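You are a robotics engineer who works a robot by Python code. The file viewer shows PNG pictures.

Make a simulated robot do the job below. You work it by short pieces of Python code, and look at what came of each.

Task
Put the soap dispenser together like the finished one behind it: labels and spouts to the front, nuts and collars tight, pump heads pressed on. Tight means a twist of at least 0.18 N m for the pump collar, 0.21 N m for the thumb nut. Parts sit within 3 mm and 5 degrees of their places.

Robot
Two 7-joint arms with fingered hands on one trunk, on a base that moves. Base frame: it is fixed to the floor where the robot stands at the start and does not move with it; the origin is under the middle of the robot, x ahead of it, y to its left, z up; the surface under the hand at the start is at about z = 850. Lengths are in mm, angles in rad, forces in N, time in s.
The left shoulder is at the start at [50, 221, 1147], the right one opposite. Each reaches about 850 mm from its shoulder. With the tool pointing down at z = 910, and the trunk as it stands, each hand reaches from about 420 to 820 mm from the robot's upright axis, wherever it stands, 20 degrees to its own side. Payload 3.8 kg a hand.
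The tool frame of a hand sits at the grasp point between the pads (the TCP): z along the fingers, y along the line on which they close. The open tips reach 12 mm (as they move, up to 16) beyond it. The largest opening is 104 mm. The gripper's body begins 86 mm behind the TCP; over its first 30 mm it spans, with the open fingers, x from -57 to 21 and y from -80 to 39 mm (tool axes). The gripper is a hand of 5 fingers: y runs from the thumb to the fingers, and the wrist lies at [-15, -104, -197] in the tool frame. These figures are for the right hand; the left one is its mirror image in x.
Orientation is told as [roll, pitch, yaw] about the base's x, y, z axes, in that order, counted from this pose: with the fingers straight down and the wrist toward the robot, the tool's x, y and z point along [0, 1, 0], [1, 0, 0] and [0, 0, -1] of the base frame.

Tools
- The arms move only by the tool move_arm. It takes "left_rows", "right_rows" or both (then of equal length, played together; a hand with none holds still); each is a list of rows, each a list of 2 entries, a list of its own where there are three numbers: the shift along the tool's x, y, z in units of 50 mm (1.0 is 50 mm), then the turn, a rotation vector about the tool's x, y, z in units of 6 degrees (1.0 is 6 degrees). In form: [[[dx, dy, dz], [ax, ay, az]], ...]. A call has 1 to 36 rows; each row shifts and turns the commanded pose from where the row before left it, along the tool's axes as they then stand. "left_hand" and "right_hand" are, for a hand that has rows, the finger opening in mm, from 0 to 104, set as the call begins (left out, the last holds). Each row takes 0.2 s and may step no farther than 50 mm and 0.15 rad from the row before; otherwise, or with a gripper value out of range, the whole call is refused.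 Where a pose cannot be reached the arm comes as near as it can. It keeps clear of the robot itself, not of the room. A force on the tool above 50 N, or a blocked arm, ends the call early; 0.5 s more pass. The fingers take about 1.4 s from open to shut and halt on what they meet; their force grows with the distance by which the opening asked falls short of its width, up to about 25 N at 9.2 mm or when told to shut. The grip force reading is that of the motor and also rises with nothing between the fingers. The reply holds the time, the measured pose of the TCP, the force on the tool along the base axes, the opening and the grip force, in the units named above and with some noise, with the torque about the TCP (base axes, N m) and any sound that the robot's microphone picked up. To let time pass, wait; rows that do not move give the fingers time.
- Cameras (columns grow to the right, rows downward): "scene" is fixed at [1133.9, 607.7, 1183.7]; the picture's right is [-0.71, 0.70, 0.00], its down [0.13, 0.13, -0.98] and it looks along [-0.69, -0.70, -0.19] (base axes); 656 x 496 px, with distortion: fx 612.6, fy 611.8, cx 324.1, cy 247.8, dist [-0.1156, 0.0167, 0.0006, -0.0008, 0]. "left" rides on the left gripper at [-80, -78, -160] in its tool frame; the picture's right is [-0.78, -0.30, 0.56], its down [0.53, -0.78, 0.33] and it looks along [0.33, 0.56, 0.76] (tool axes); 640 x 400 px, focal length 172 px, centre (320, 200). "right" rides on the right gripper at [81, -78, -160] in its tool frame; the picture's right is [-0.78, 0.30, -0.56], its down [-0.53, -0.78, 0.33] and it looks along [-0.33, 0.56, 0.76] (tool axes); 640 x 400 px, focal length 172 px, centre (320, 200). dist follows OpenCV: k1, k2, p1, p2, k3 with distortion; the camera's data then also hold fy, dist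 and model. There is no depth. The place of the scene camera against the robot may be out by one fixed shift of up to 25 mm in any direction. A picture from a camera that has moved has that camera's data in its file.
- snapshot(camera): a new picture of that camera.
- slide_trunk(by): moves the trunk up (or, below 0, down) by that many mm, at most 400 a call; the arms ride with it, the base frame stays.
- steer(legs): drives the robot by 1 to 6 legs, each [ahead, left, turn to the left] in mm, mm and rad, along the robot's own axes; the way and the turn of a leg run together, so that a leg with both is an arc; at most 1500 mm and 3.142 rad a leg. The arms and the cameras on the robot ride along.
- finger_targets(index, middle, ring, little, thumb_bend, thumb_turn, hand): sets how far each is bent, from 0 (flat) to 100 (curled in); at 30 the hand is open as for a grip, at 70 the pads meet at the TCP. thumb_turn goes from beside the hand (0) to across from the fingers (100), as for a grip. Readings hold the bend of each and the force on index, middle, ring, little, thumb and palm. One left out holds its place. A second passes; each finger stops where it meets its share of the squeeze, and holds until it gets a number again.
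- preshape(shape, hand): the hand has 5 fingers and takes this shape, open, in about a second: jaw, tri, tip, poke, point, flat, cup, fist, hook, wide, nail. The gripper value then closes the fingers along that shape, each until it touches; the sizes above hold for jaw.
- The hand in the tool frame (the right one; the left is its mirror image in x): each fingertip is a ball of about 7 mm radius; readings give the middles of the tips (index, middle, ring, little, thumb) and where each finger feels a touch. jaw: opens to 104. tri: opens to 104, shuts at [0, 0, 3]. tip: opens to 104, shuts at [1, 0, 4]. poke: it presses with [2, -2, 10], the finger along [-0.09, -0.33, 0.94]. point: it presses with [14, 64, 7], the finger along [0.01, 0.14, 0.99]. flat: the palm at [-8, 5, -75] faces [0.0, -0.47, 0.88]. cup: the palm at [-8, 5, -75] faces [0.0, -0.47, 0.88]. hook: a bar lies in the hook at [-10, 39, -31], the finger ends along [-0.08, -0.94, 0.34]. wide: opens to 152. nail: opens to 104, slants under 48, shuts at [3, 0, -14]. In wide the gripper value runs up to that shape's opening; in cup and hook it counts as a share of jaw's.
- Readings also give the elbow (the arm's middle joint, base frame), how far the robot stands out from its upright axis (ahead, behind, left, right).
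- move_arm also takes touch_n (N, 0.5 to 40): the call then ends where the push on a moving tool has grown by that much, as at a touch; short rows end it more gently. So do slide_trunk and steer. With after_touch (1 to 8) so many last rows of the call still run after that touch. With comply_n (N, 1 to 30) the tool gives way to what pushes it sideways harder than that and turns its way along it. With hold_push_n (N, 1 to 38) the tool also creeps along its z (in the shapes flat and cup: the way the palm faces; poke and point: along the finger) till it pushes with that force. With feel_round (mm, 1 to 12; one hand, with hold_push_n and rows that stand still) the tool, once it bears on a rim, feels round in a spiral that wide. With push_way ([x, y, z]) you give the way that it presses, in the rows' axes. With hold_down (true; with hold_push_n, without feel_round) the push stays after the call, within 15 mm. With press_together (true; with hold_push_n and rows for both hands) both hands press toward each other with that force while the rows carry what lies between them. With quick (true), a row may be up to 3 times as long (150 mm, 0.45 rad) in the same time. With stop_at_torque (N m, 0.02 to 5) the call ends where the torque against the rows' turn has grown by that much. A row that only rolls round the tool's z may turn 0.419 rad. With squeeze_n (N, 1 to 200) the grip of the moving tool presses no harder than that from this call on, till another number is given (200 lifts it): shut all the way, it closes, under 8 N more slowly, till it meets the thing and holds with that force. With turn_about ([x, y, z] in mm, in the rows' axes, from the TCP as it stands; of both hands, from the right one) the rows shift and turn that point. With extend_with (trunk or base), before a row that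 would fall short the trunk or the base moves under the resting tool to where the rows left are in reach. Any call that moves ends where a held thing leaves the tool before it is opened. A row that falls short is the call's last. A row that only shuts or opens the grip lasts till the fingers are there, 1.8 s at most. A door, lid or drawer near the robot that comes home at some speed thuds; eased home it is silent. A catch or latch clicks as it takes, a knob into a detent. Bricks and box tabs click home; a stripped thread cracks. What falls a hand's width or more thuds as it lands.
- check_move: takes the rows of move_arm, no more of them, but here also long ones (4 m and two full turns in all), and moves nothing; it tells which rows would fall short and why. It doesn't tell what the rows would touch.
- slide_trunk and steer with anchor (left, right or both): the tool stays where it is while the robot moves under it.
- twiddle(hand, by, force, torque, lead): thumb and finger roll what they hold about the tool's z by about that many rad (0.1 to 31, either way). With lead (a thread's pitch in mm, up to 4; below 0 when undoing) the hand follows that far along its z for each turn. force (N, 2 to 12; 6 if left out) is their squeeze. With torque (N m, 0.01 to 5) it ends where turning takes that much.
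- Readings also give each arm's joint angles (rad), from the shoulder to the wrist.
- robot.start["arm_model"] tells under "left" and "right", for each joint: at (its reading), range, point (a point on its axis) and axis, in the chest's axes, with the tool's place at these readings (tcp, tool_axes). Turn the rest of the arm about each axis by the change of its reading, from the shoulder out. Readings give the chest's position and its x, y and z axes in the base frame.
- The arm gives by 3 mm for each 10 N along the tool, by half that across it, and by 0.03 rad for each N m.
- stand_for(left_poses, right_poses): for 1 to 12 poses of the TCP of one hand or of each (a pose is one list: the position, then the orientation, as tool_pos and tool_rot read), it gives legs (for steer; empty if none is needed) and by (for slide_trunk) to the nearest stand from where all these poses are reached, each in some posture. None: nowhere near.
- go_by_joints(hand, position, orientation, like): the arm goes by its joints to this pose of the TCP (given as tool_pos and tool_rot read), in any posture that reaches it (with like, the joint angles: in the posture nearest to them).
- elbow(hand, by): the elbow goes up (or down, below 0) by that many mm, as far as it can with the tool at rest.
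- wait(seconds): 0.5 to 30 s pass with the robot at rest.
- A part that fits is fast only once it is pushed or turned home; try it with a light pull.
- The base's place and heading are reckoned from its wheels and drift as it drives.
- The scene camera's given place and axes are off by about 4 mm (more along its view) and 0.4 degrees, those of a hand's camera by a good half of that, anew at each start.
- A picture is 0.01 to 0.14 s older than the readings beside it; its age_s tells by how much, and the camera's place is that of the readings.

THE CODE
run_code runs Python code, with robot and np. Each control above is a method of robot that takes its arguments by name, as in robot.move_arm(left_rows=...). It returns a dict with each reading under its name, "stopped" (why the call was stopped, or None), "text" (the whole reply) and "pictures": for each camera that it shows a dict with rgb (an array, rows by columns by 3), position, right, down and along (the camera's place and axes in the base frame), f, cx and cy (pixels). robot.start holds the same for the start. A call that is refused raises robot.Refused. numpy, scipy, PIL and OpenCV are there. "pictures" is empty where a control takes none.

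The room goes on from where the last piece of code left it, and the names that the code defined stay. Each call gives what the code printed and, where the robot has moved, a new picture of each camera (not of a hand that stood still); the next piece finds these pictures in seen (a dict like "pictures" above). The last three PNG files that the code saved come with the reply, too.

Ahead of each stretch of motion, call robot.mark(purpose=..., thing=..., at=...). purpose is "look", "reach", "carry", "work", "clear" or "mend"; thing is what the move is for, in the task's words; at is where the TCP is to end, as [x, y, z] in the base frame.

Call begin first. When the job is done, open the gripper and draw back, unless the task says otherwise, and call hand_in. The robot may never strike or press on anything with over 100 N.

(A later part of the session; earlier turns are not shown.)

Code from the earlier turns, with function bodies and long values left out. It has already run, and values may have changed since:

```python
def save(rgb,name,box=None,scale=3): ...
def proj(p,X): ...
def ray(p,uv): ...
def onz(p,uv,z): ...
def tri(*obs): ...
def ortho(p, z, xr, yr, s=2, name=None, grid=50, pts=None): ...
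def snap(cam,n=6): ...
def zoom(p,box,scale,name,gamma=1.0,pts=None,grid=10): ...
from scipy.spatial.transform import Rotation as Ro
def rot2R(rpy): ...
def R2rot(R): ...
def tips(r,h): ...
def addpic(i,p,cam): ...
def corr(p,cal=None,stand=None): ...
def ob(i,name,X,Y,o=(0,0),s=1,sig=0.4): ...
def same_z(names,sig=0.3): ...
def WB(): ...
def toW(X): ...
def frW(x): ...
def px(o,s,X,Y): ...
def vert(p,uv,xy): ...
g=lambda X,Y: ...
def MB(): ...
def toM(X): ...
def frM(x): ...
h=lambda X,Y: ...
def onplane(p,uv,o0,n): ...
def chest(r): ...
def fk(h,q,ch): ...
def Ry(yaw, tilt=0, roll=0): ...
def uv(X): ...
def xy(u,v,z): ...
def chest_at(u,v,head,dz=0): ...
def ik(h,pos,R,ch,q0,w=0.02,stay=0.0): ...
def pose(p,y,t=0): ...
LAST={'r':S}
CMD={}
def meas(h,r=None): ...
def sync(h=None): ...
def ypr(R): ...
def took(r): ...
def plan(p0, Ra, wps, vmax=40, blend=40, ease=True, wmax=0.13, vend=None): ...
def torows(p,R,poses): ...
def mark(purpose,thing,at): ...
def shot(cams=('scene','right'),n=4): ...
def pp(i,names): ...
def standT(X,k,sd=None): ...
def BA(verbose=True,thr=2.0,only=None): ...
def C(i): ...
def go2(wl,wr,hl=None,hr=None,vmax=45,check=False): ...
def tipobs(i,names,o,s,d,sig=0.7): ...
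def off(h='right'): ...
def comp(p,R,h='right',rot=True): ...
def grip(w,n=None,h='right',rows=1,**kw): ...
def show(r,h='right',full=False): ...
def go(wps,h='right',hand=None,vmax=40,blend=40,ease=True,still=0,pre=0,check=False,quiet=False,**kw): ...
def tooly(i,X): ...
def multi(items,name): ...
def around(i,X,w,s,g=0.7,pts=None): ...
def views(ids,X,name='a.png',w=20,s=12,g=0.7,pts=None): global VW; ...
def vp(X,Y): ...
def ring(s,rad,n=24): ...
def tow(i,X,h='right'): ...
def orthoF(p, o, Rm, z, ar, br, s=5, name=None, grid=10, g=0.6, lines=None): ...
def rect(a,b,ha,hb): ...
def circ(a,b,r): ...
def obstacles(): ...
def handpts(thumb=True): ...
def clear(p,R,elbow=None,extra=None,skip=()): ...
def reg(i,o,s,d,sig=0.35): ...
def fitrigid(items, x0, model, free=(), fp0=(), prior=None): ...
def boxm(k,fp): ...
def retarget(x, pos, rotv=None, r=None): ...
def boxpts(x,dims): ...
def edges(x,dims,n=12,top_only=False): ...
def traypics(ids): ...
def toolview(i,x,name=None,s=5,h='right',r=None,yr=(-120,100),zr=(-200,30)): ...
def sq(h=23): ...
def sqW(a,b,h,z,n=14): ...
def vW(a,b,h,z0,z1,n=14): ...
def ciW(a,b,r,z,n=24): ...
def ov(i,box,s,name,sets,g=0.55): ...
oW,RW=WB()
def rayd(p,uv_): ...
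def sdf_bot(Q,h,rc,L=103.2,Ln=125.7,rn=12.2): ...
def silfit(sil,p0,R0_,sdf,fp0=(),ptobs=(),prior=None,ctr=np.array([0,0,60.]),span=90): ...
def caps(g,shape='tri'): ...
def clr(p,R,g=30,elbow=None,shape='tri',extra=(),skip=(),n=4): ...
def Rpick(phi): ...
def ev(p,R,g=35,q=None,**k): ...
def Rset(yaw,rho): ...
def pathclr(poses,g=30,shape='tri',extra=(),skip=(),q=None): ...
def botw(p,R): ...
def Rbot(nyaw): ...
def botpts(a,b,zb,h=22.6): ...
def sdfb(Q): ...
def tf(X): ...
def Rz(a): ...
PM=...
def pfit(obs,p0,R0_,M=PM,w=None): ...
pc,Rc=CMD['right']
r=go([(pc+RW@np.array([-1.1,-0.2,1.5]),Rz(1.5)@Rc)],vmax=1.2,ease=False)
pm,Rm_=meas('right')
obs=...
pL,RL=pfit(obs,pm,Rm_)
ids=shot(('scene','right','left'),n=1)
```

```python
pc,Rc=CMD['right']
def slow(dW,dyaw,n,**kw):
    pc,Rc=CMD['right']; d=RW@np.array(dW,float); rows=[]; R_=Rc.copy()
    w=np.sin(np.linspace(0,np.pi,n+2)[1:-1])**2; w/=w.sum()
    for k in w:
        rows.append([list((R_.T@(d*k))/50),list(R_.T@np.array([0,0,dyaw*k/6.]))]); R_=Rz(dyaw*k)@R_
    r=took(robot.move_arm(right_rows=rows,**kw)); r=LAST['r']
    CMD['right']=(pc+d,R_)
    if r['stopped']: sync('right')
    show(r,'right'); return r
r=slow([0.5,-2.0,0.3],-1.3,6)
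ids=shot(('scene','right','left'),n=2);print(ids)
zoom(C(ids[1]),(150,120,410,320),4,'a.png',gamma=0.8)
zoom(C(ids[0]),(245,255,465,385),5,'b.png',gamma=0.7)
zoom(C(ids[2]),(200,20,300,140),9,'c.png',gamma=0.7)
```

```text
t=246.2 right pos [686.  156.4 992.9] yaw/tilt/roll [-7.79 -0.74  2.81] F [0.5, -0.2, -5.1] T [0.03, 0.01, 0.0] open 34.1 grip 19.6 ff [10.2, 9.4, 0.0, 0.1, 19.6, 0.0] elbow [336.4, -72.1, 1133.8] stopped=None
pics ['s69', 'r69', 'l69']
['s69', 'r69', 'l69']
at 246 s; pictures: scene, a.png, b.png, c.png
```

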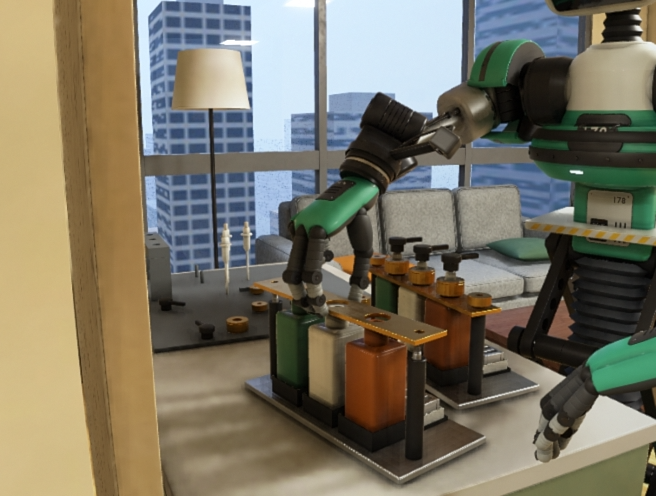

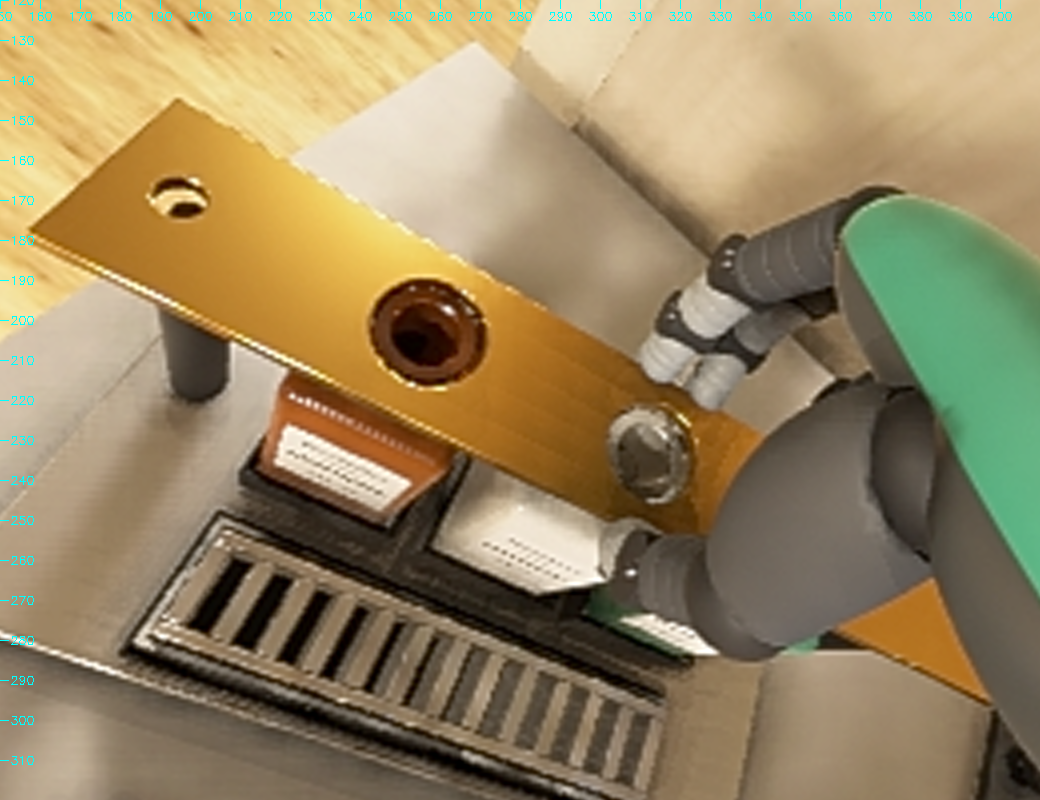

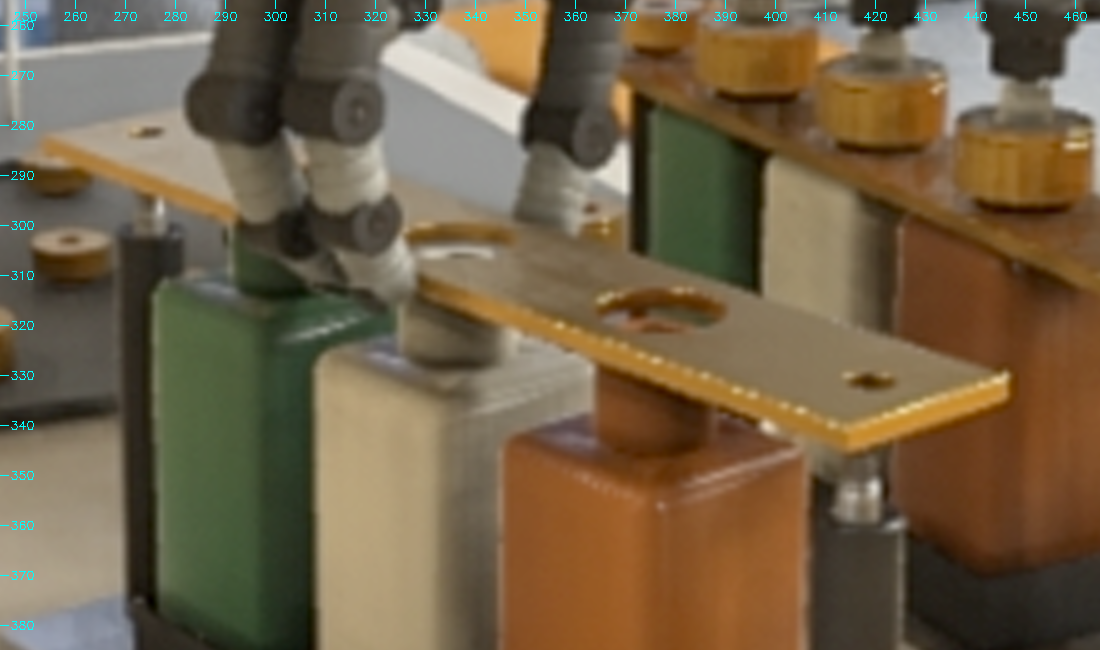

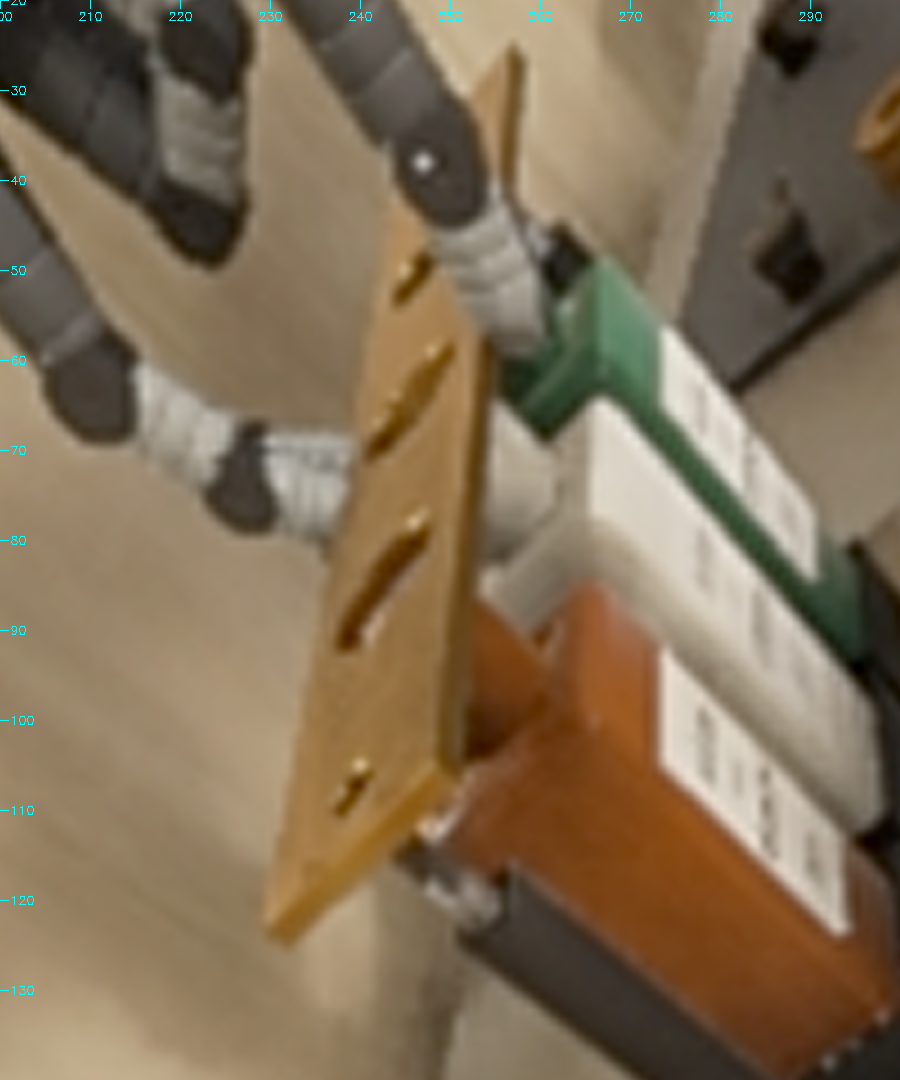

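```python
pm,Rm_=meas('right')
obs=[('r69',(150,120),4,{'h1':(179,198),'n1':(429,332),'n2':(650,454),'c1':(176,97),'c2':(28,231)}),
('s69',(245,255),5,{'c3':(42,141),'c1':(847,434),'c2':(1009,377),'h1':(870,380),'h2':(146,131),'n1':(661,310),'n2':(460,240)}),
('l69',(200,20),9,{'h1':(352,789),'n1':(383,583),'n2':(410,400),'c2':(440,760),'c1':(266,922),'c4':(514,44)})]
pL,RL=pfit(obs,pm,Rm_)
print('hand',Rm_.T@(pL-pm),np.degrees(Ro.from_matrix(Rm_.T@RL).as_rotvec()))
for k in['h1','n1','n2','n3','h2','c1','c2']: print(k,toW(pL+RL@np.array(PM[k])).round(1))
zoom(C('r69'),(180,155,340,255),7,'a.png',gamma=0.8)
zoom(C('s69'),(400,320,440,365),20,'b.png',gamma=0.8)
zoom(C('s69'),(255,270,295,310),20,'c.png',gamma=0.8)
```

```text
res [ 0.1  0.3  0.1  0.4  0.4 -0.3 -0.1 -0.  -2.2  0.3 -0.1 -0.9 -0.9 -1.2 -0.9 -0.7 -0.8 -0.   0.3  0.4 -0.8 -0.3 -0.8 -0.1  0.8  0.4  0.7  0.7  0.7
  0.7 -0.3  0.4  0.5  1.4  0.3 -0.2]
hand [ 0.89 -1.25  2.46] [ 1.99 -2.54 -1.02]
h1 [ -1.4 124.  132.3]
n1 [ -1.1  65.  132. ]
n2 [ -0.7  -1.  131.7]
n3 [ -0.4 -67.  131.4]
h2 [  -0.1 -126.   131.1]
c1 [ 20.5 139.4 131.9]
c2 [-23.5 139.2 132.8]
at 246 s; pictures: a.png, b.png, c.png
```

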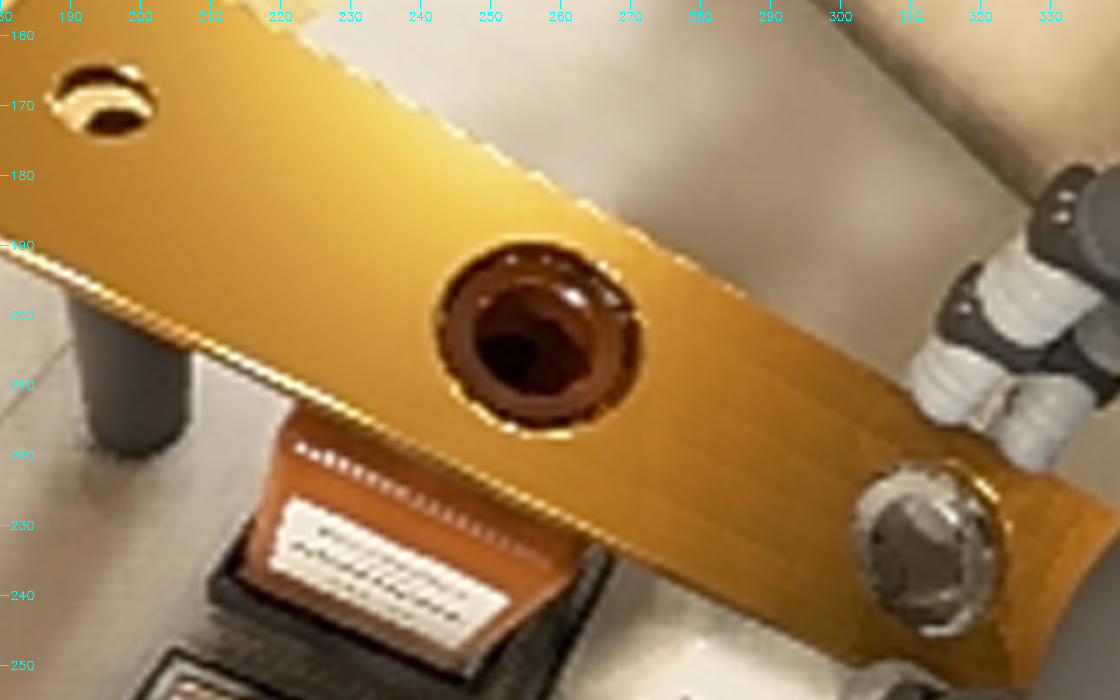

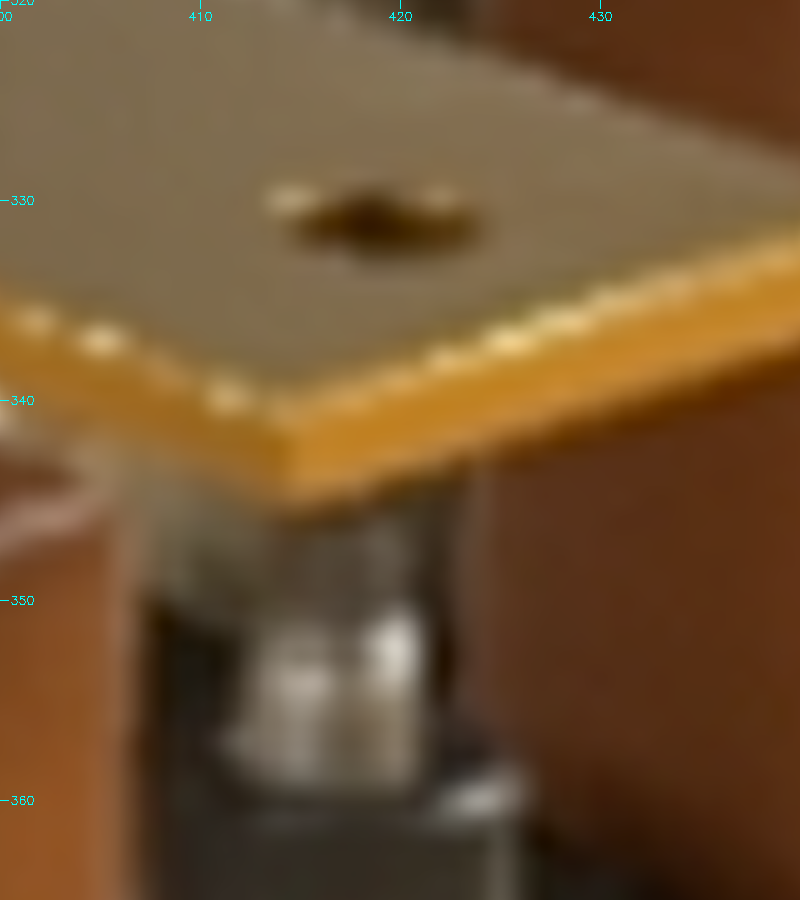

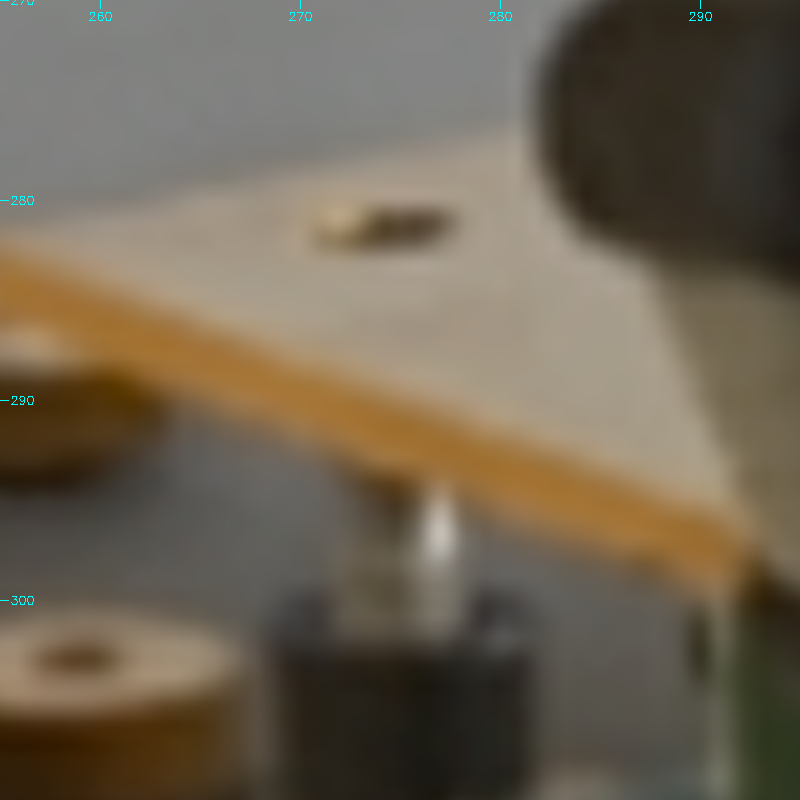

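```python
o=(180,155)
for nme,Ph,zh,Pp,zp in(('post2',(103,102),132.3,(118,125),122.4),('orange',(539,337),132,(535,343),126.2),('cream',(930,546),131.7,(917,552),126.2)):
    a_=toW(onz(C('r69'),px(o,7,*Ph),858.8+zh)); b_=toW(onz(C('r69'),px(o,7,*Pp),858.8+zp)); print(nme,a_.round(1),b_.round(1),(a_-b_).round(1))
```

```text
post2 [ -1.3 124.1 132.3] [  1.4 124.4 122.4] [-2.7 -0.3  9.9]
orange [ -1.1  65.4 132. ] [  0.5  65.3 126.2] [-1.5  0.1  5.8]
cream [ -0.6  -0.8 131.7] [ -0.   -1.4 126.2] [-0.5  0.5  5.5]
at 246 s; pictures: none, as the robot has not moved
```

```python
r=slow([0.8,0.3,-0.8],-0.47,5)
pc,Rc=CMD['right']
r=go([(pc+[0,0,-26],Rc)],vmax=2.6,ease=False,touch_n=5); show(r,'right',True)
ids=shot(('scene','right','left'),n=2);print(ids)
zoom(C(ids[1]),(150,120,410,320),4,'a.png',gamma=0.8)
zoom(C(ids[0]),(245,255,465,385),5,'b.png',gamma=0.7)
zoom(C(ids[2]),(200,20,300,140),9,'c.png',gamma=0.7)
```

```text
t=247.5 right pos [688.4 158.  992.7] yaw/tilt/roll [-8.25 -0.74  2.92] F [0.1, 0.8, -3.7] T [0.0, -0.01, -0.01] open 33.7 grip 20.3 ff [9.5, 8.7, 0.0, 0.1, 18.1, 0.0] elbow [336.9, -70.7, 1129.8] stopped=None
t=248.7 right pos [688.6 158.4 992.4] yaw/tilt/roll [-8.31 -0.74  2.98] F [0.0, -0.2, -2.4] T [-0.02, -0.01, -0.02] open 34.0 grip 19.9 ff [10.0, 9.0, 0.0, 0.1, 19.3, 0.1] elbow [336.5, -70.4, 1133.4] stopped=stopped in row 3 (right hand): the force on the tool changed by as much as was asked; the commanded pose now lies on the row's line, as far along as the tool got
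    cmd-meas [ 1. -2.  0.] [ 0.19 -0.35 -0.01] rows 10
t=248.7 right pos [688.6 158.4 992.4] yaw/tilt/roll [-8.31 -0.74  2.98] F [0.0, -0.2, -2.4] T [-0.02, -0.01, -0.02] open 34.0 grip 19.9 ff [10.0, 9.0, 0.0, 0.1, 19.3, 0.1] elbow [336.5, -70.4, 1133.4] stopped=stopped in row 3 (right hand): the force on the tool changed by as much as was asked; the commanded pose now lies on the row's line, as far along as the tool got
    {'right_touch': [[8.6, 20.1, 3.8], [-8.6, 19.9, 2.8], None, None, [0.8, -23.7, 2.5]]}
    tips [[9.3, 23.3, 4.1], [-9.7, 23.9, 2.7], [-25.1, -3.9, -65.2], [-36.6, -4.8, -70.6], [1.3, -28.0, 2.8]] q [1.141, 0.353, -1.038, 1.349, 0.534, -1.36, 0.976] chest [39.7, 227.4, 1250.8]
pics ['s70', 'r70', 'l70']
['s70', 'r70', 'l70']
at 249 s; pictures: scene, a.png, b.png, c.png
```

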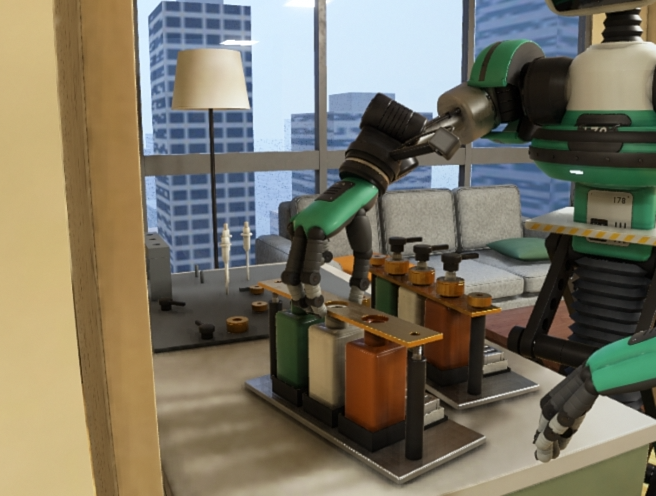

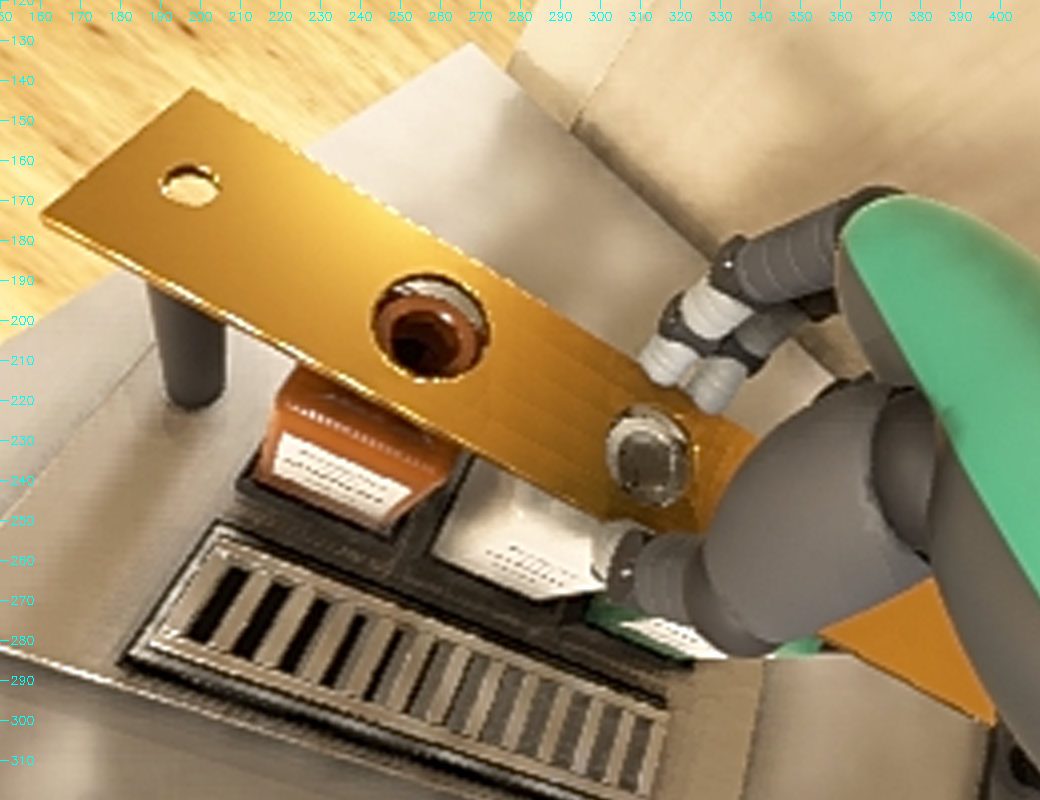

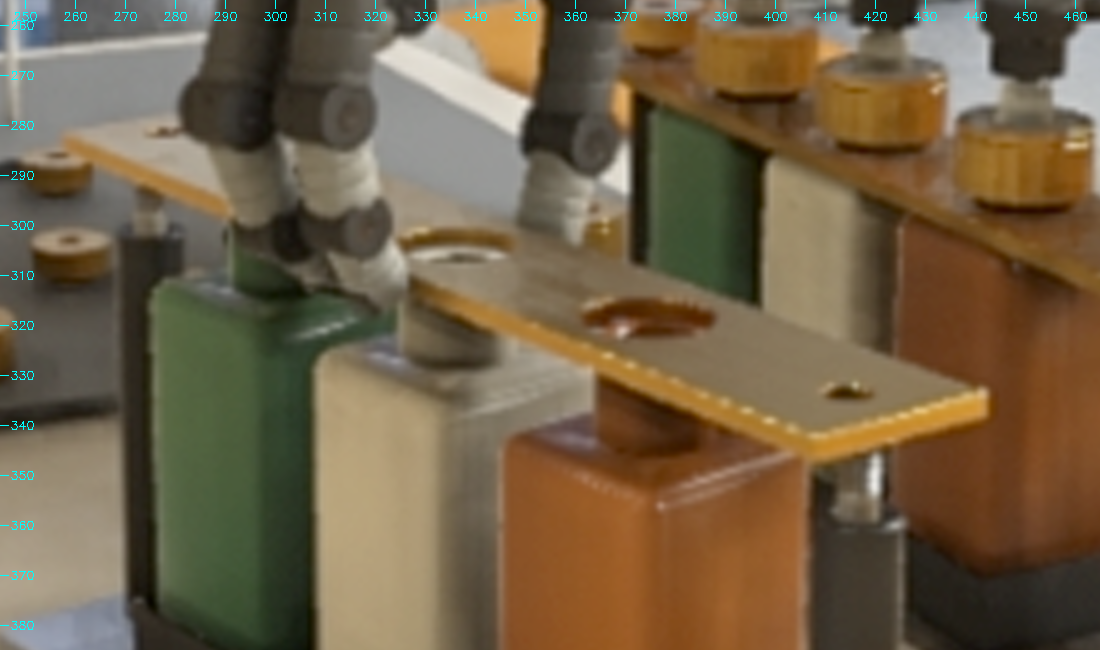

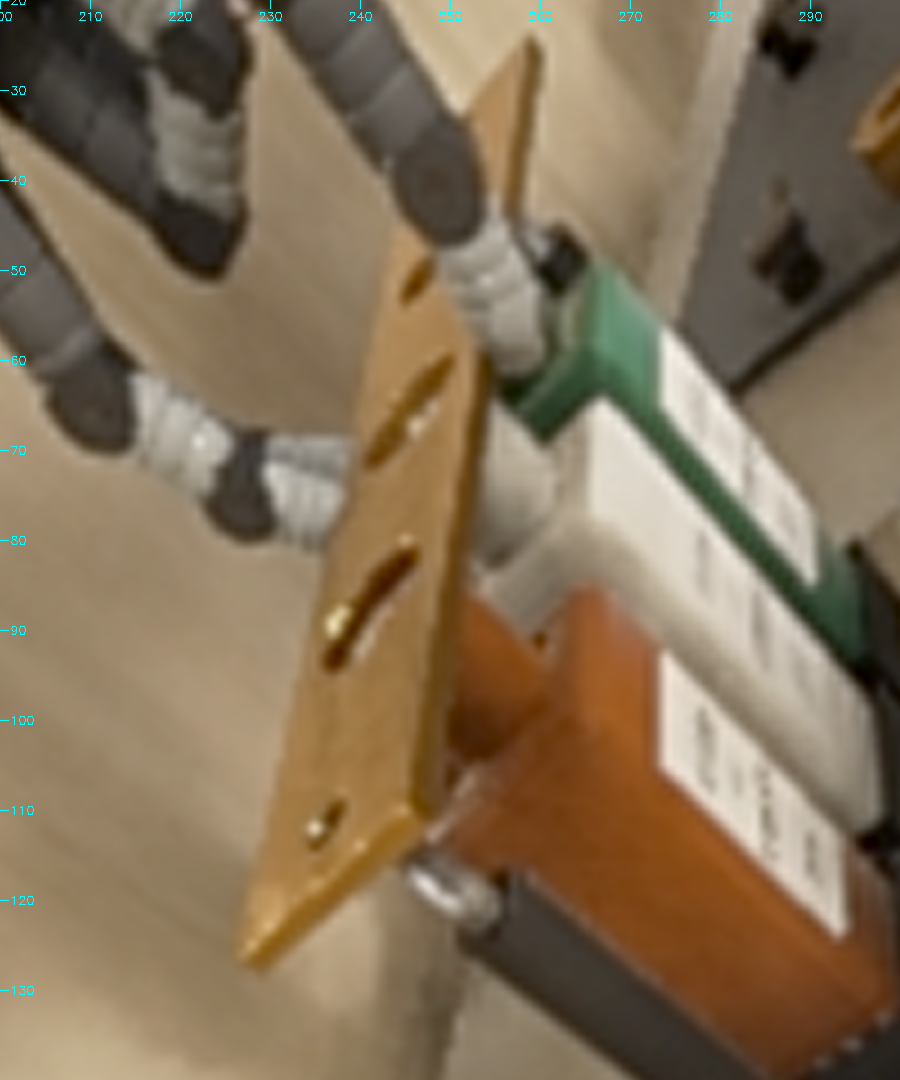

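```python
pm,Rm_=meas('right')
obs=[('r70',(150,120),4,{'h1':(191,186),'n1':(431,327),'n2':(649,456),'c1':(193,86),'c2':(41,216),'c4':(993,725)}),
('s70',(245,255),5,{'c3':(63,137),'c1':(812,443),'c2':(989,392),'h1':(848,391),'h2':(167,130),'n1':(649,317),'n2':(456,245)}),
('l70',(200,20),9,{'h1':(322,825),'n1':(369,609),'n2':(410,412),'c2':(414,806),'c1':(240,950),'c4':(532,37)})]
pL,RL=pfit(obs,pm,Rm_)
print('hand',Rm_.T@(pL-pm),np.degrees(Ro.from_matrix(Rm_.T@RL).as_rotvec()))
for k in['h1','n1','n2','n3','h2','c1','c2']: print(k,toW(pL+RL@np.array(PM[k])).round(1))
```

```text
res [ 1.   0.3  1.3  0.3  1.2 -0.1  0.7  0.1 -0.8 -0.2  0.2  1.1 -0.6 -0.5  1.5 -1.2  0.5 -0.4  0.5  0.1 -0.2  0.8  0.2 -0.2  0.4 -0.2  1.1  0.6  0.4
  0.8  0.1  1.  -0.8  0.9 -0.1  1.9 -0.1  0.2]
hand [ 1.22 -2.07  2.18] [ 0.42 -2.68  0.87]
h1 [  5.4 126.6 132.1]
n1 [  3.2  67.6 131.8]
n2 [  0.8   1.7 131.5]
n3 [ -1.7 -64.3 131.1]
h2 [  -3.9 -123.3  130.8]
c1 [ 28.  141.  132.3]
c2 [-16.  142.7 132.1]
at 249 s; pictures: none, as the robot has not moved
```

```python
r=slow([-0.3,-1.3,-1.2],1.7,8); show(r,'right',True)
ids=shot(('scene','right','left'),n=2);print(ids)
zoom(C(ids[1]),(150,120,410,320),4,'a.png',gamma=0.8)
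zoom(C(ids[0]),(245,255,465,385),5,'b.png',gamma=0.7)
zoom(C(ids[2]),(200,20,300,140),9,'c.png',gamma=0.7)
```

```text
t=250.5 right pos [688.6 156.5 992.3] yaw/tilt/roll [-6.93 -0.86  2.86] F [-0.1, 0.2, 0.5] T [-0.02, -0.01, -0.04] open 34.1 grip 20.4 ff [10.7, 9.8, 0.0, 0.0, 20.3, 0.0] elbow [337.7, -74.0, 1132.4] stopped=None
t=250.5 right pos [688.6 156.5 992.3] yaw/tilt/roll [-6.93 -0.86  2.86] F [-0.1, 0.2, 0.5] T [-0.02, -0.01, -0.04] open 34.1 grip 20.4 ff [10.7, 9.8, 0.0, 0.0, 20.3, 0.0] elbow [337.7, -74.0, 1132.4] stopped=None
    {'right_touch': [[8.6, 21.0, 3.5], [-8.0, 19.5, 4.0], None, None, [0.6, -22.6, 2.8]]}
    tips [[9.8, 25.6, 3.8], [-9.7, 23.9, 2.7], [-25.1, -3.9, -65.2], [-36.6, -4.8, -70.6], [-0.5, -28.6, 3.5]] q [1.14, 0.361, -1.035, 1.353, 0.546, -1.347, 0.951] chest [41.4, 227.3, 1250.5]
pics ['s71', 'r71', 'l71']
['s71', 'r71', 'l71']
at 251 s; pictures: scene, a.png, b.png, c.png
```

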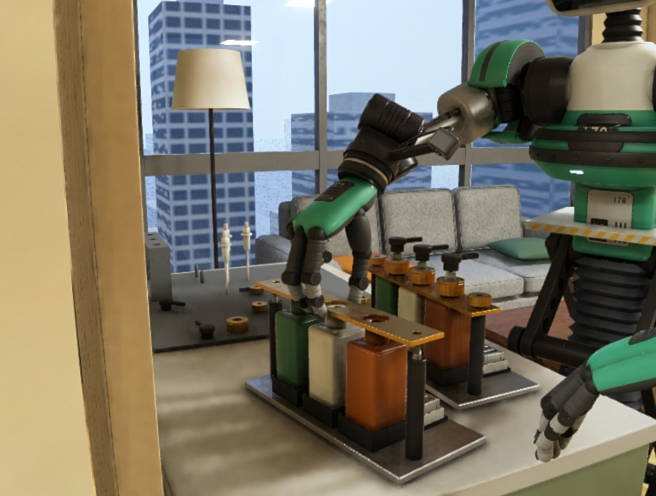

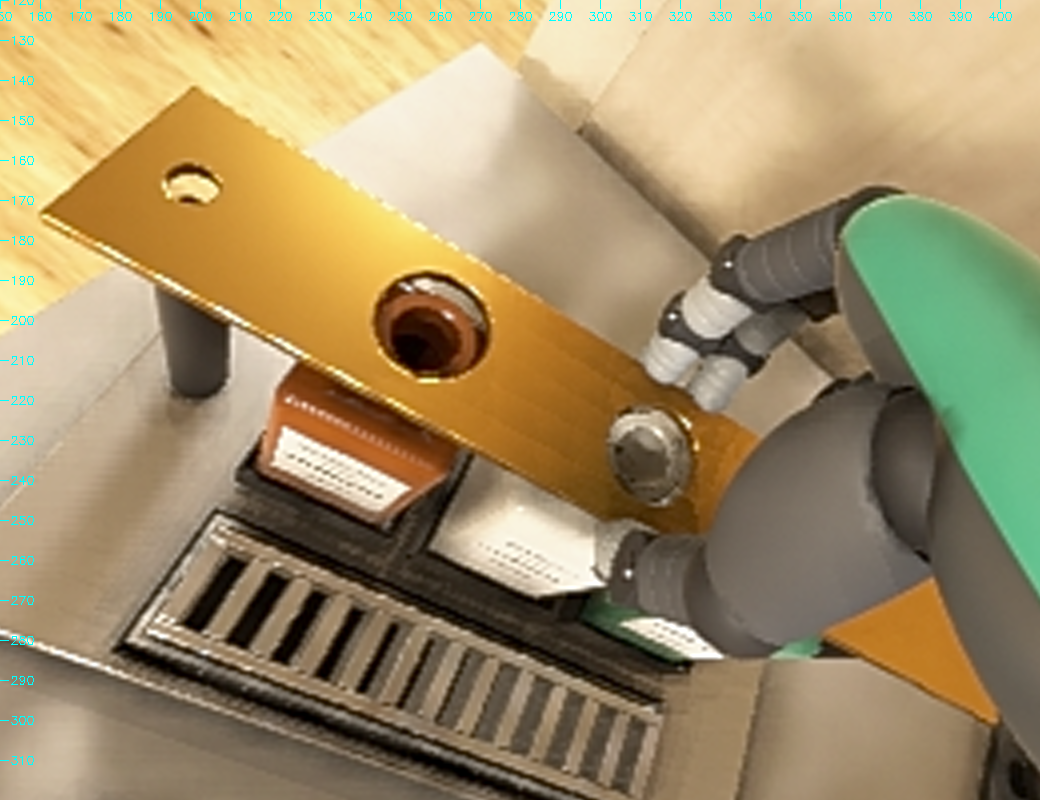

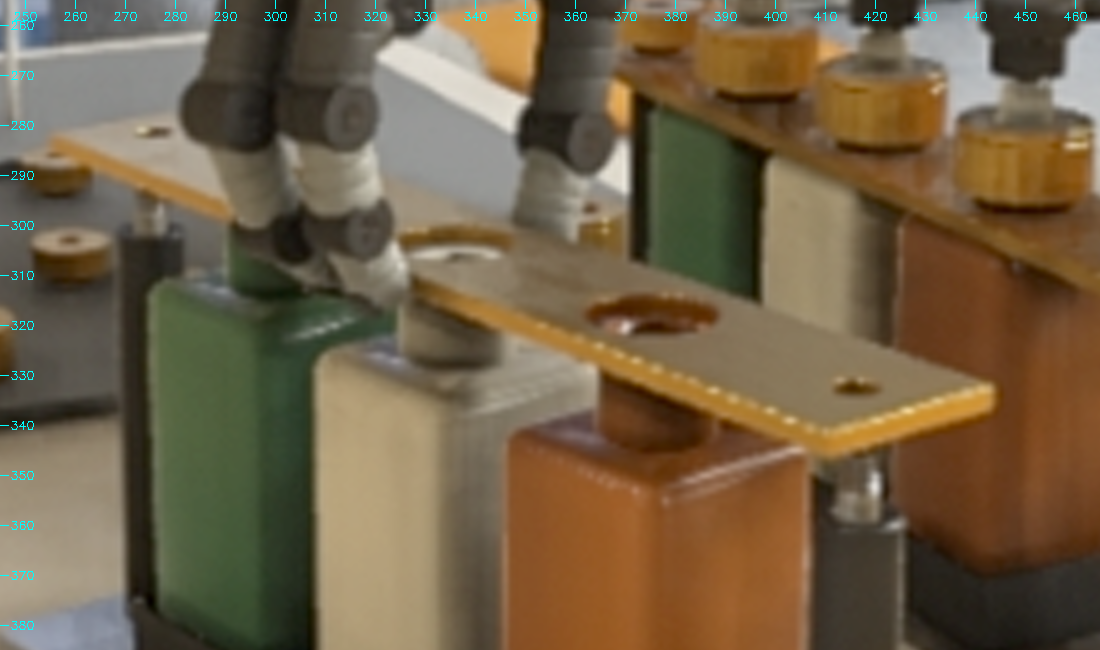

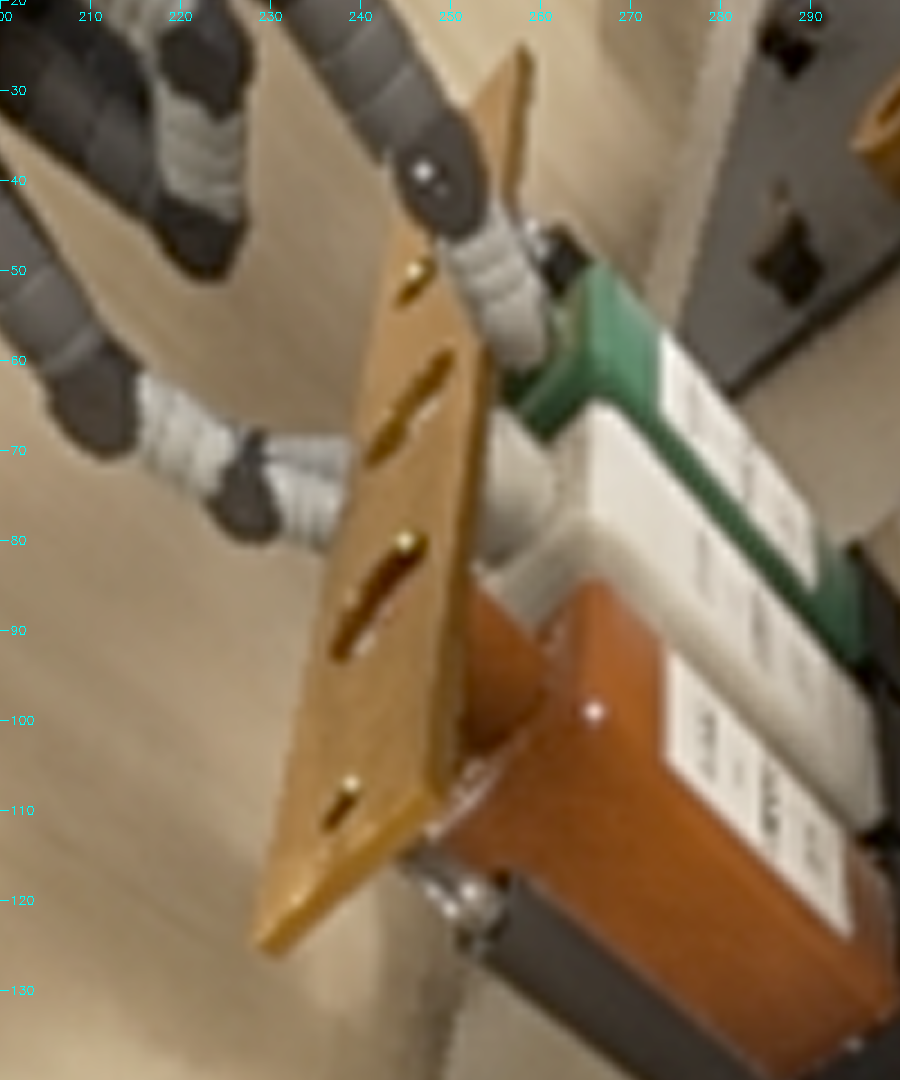

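```python
r=slow([-0.8,0.3,0],1.6,9,hold_push_n=2); sync('right'); show(r,'right',True)
ids=shot(('scene','right','left'),n=2);print(ids)
zoom(C(ids[1]),(150,120,410,320),4,'a.png',gamma=0.8)
zoom(C(ids[0]),(245,255,465,385),5,'b.png',gamma=0.7)
zoom(C(ids[2]),(200,20,300,140),9,'c.png',gamma=0.7)
```

```text
t=252.5 right pos [689.  157.1 989.9] yaw/tilt/roll [-4.98 -0.8   2.98] F [-0.7, 0.6, -0.8] T [-0.02, 0.03, -0.03] open 34.1 grip 20.4 ff [10.1, 9.6, 0.0, 0.0, 19.9, 0.0] elbow [338.6, -79.0, 1132.6] stopped=None
t=252.5 right pos [689.  157.1 989.9] yaw/tilt/roll [-4.98 -0.8   2.98] F [-0.7, 0.6, -0.8] T [-0.02, 0.03, -0.03] open 34.1 grip 20.4 ff [10.1, 9.6, 0.0, 0.0, 19.9, 0.0] elbow [338.6, -79.0, 1132.6] stopped=None
    {'right_touch': [[9.0, 21.3, 4.0], [-9.6, 21.4, 3.5], None, None, [-1.4, -22.6, 3.5]]}
    tips [[9.1, 23.8, 3.8], [-8.3, 24.9, 2.6], [-25.1, -3.9, -65.2], [-36.6, -4.8, -70.6], [-0.4, -27.6, 3.1]] q [1.134, 0.37, -1.031, 1.358, 0.562, -1.326, 0.918] chest [41.7, 227.0, 1250.5]
pics ['s72', 'r72', 'l72']
['s72', 'r72', 'l72']
at 253 s; pictures: scene, a.png, b.png, c.png
```

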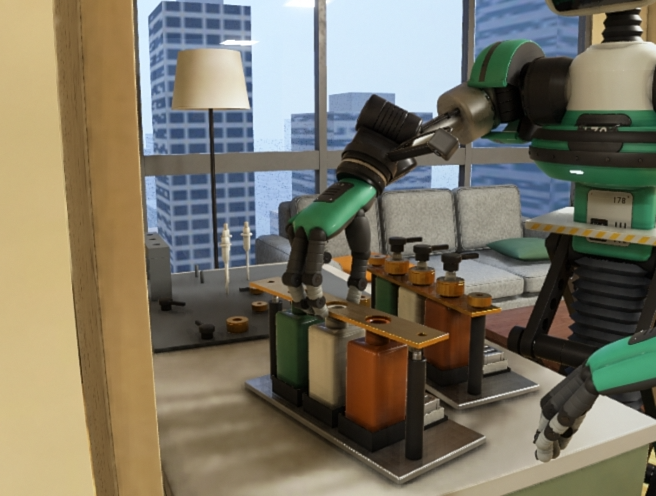

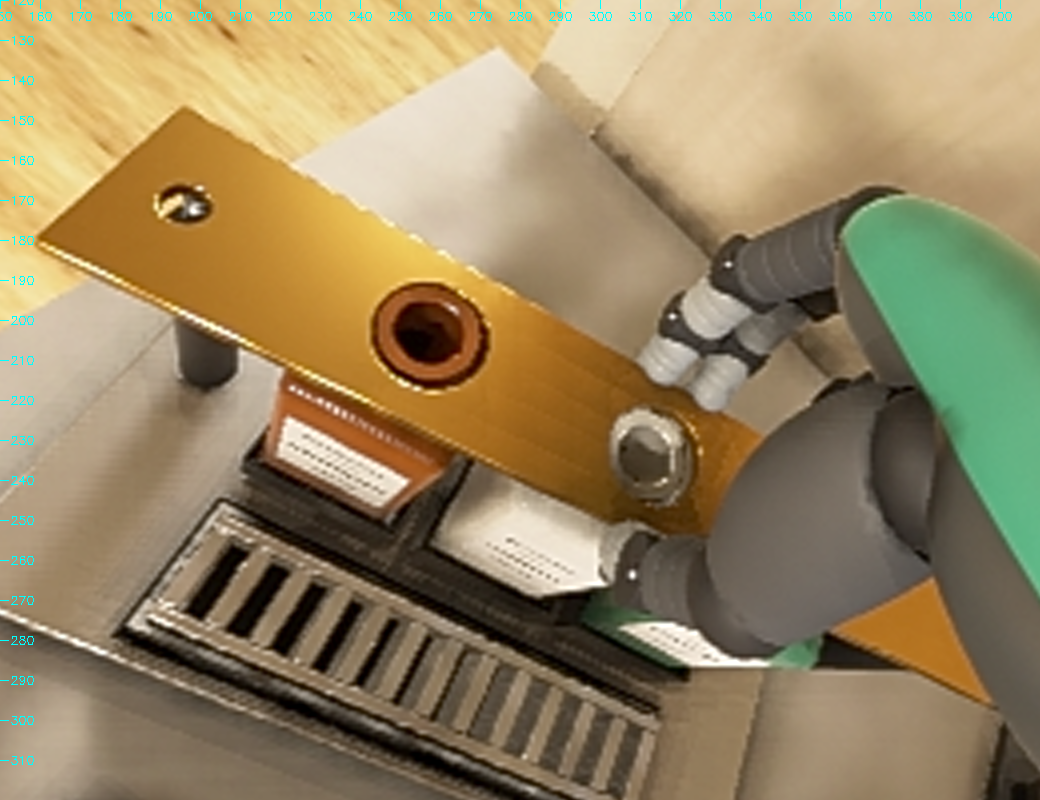

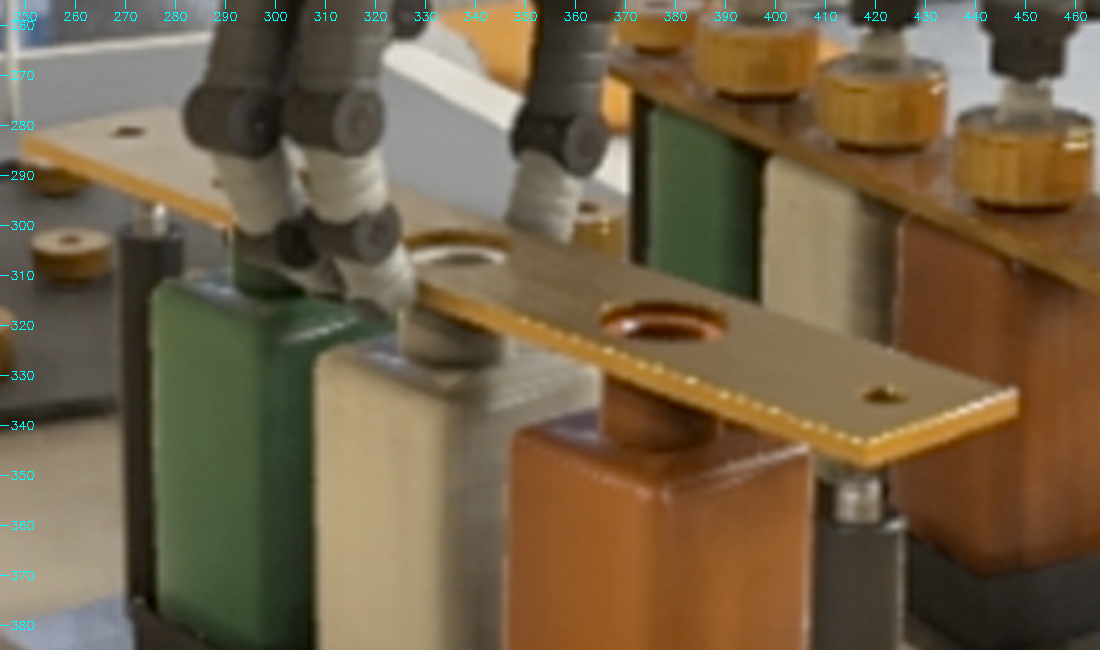

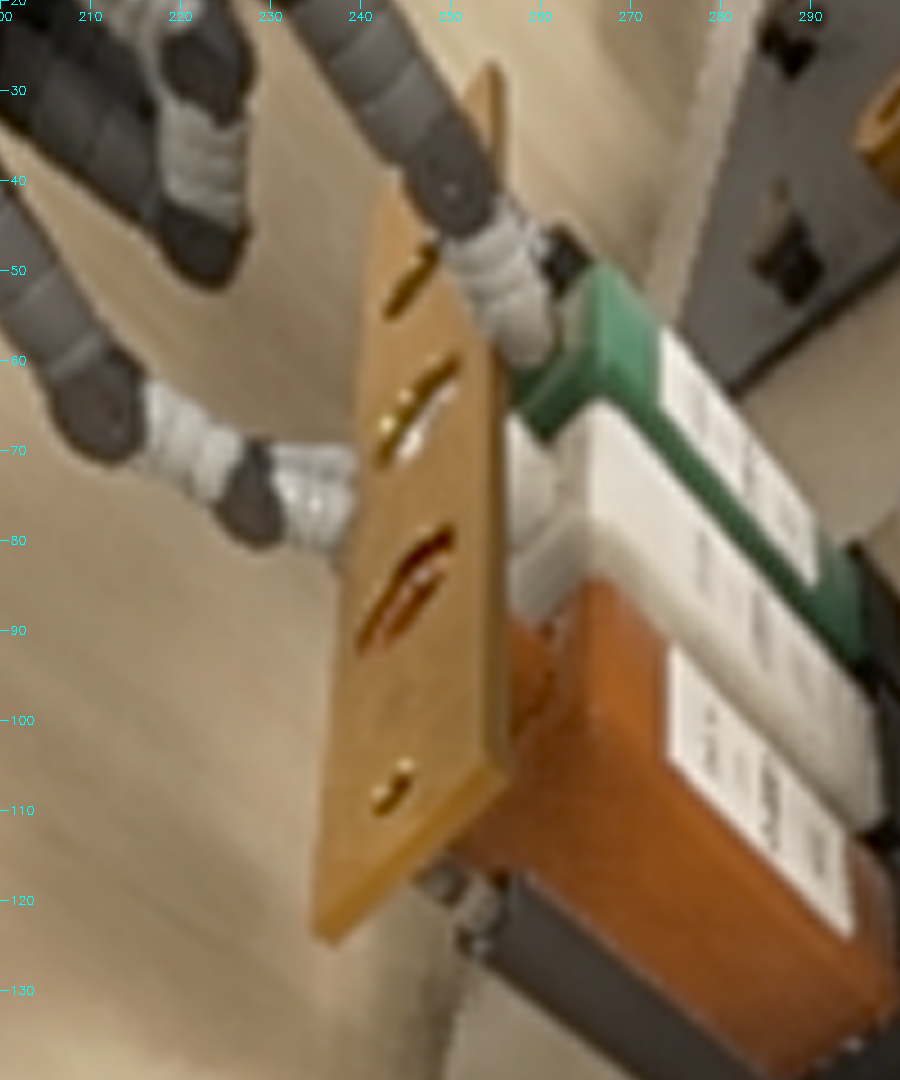

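```python
pm,Rm_=meas('right')
obs=[('r72',(150,120),4,{'h1':(184,204),'n1':(431,335),'n2':(652,455),'c1':(183,105),'c2':(35,238)}),
('s72',(245,255),5,{'c3':(20,142),'c1':(864,446),'c2':(1017,392),'h1':(884,395),'h2':(128,131),'n1':(664,322),'n2':(458,247)}),
('l72',(200,20),9,{'h1':(394,790),'n1':(407,591),'n2':(419,414),'c2':(487,757),'c1':(312,925),'c4':(491,62)})]
pL,RL=pfit(obs,pm,Rm_)
print('hand',Rm_.T@(pL-pm),np.degrees(Ro.from_matrix(Rm_.T@RL).as_rotvec()))
for k in['h1','n1','n2','n3','h2','c1','c2']: print(k,toW(pL+RL@np.array(PM[k])).round(1))
```

```text
res [ 0.5  0.3  0.6  0.6  1.2  0.6  0.1 -0.2 -1.6  0.2  0.1 -1.   0.2 -0.4  0.1 -0.7 -0.5 -0.1 -0.1  0.6  0.  -0.4 -0.9  0.   0.4  0.7  0.3  0.7  0.1
  0.5 -0.4  0.7 -0.1  1.6  0.4  0.1]
hand [ 0.25 -3.2   0.97] [ 1.55 -3.76 -0.62]
h1 [ -5.7 124.1 128.4]
n1 [ -3.   65.1 129.2]
n2 [  0.2  -0.8 130.1]
n3 [  3.3 -66.7 131. ]
h2 [   6.1 -125.6  131.8]
c1 [ 15.5 140.4 127.9]
c2 [-28.4 138.3 128.5]
at 253 s; pictures: none, as the robot has not moved
```

```python
r=slow([0,0.7,0],-2.6,13,hold_push_n=2.5); sync('right'); show(r,'right',True)
ids=shot(('scene','right','left'),n=2);print(ids)
zoom(C(ids[1]),(150,120,410,320),4,'a.png',gamma=0.8)
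zoom(C(ids[0]),(245,255,465,385),5,'b.png',gamma=0.7)
zoom(C(ids[2]),(200,20,300,140),9,'c.png',gamma=0.7)
```

```text
t=255.4 right pos [687.5 158.2 987.2] yaw/tilt/roll [-7.22 -0.8   2.98] F [-0.4, 0.9, -4.4] T [-0.03, -0.02, -0.01] open 34.1 grip 19.9 ff [10.3, 9.0, 0.0, 0.0, 19.3, 0.0] elbow [336.0, -74.4, 1130.3] stopped=None
t=255.4 right pos [687.5 158.2 987.2] yaw/tilt/roll [-7.22 -0.8   2.98] F [-0.4, 0.9, -4.4] T [-0.03, -0.02, -0.01] open 34.1 grip 19.9 ff [10.3, 9.0, 0.0, 0.0, 19.3, 0.0] elbow [336.0, -74.4, 1130.3] stopped=None
    {'right_touch': [[9.6, 21.4, 3.5], [-9.1, 21.2, 3.0], None, None, [0.5, -22.1, 3.5]]}
    tips [[9.3, 25.4, 4.1], [-8.0, 25.0, 3.4], [-25.1, -3.9, -65.2], [-36.6, -4.8, -70.6], [-0.3, -27.6, 2.6]] q [1.129, 0.358, -1.035, 1.356, 0.534, -1.347, 0.963] chest [41.2, 229.0, 1252.2]
pics ['s73', 'r73', 'l73']
['s73', 'r73', 'l73']
at 255 s; pictures: scene, right, a.png, b.png, c.png
```

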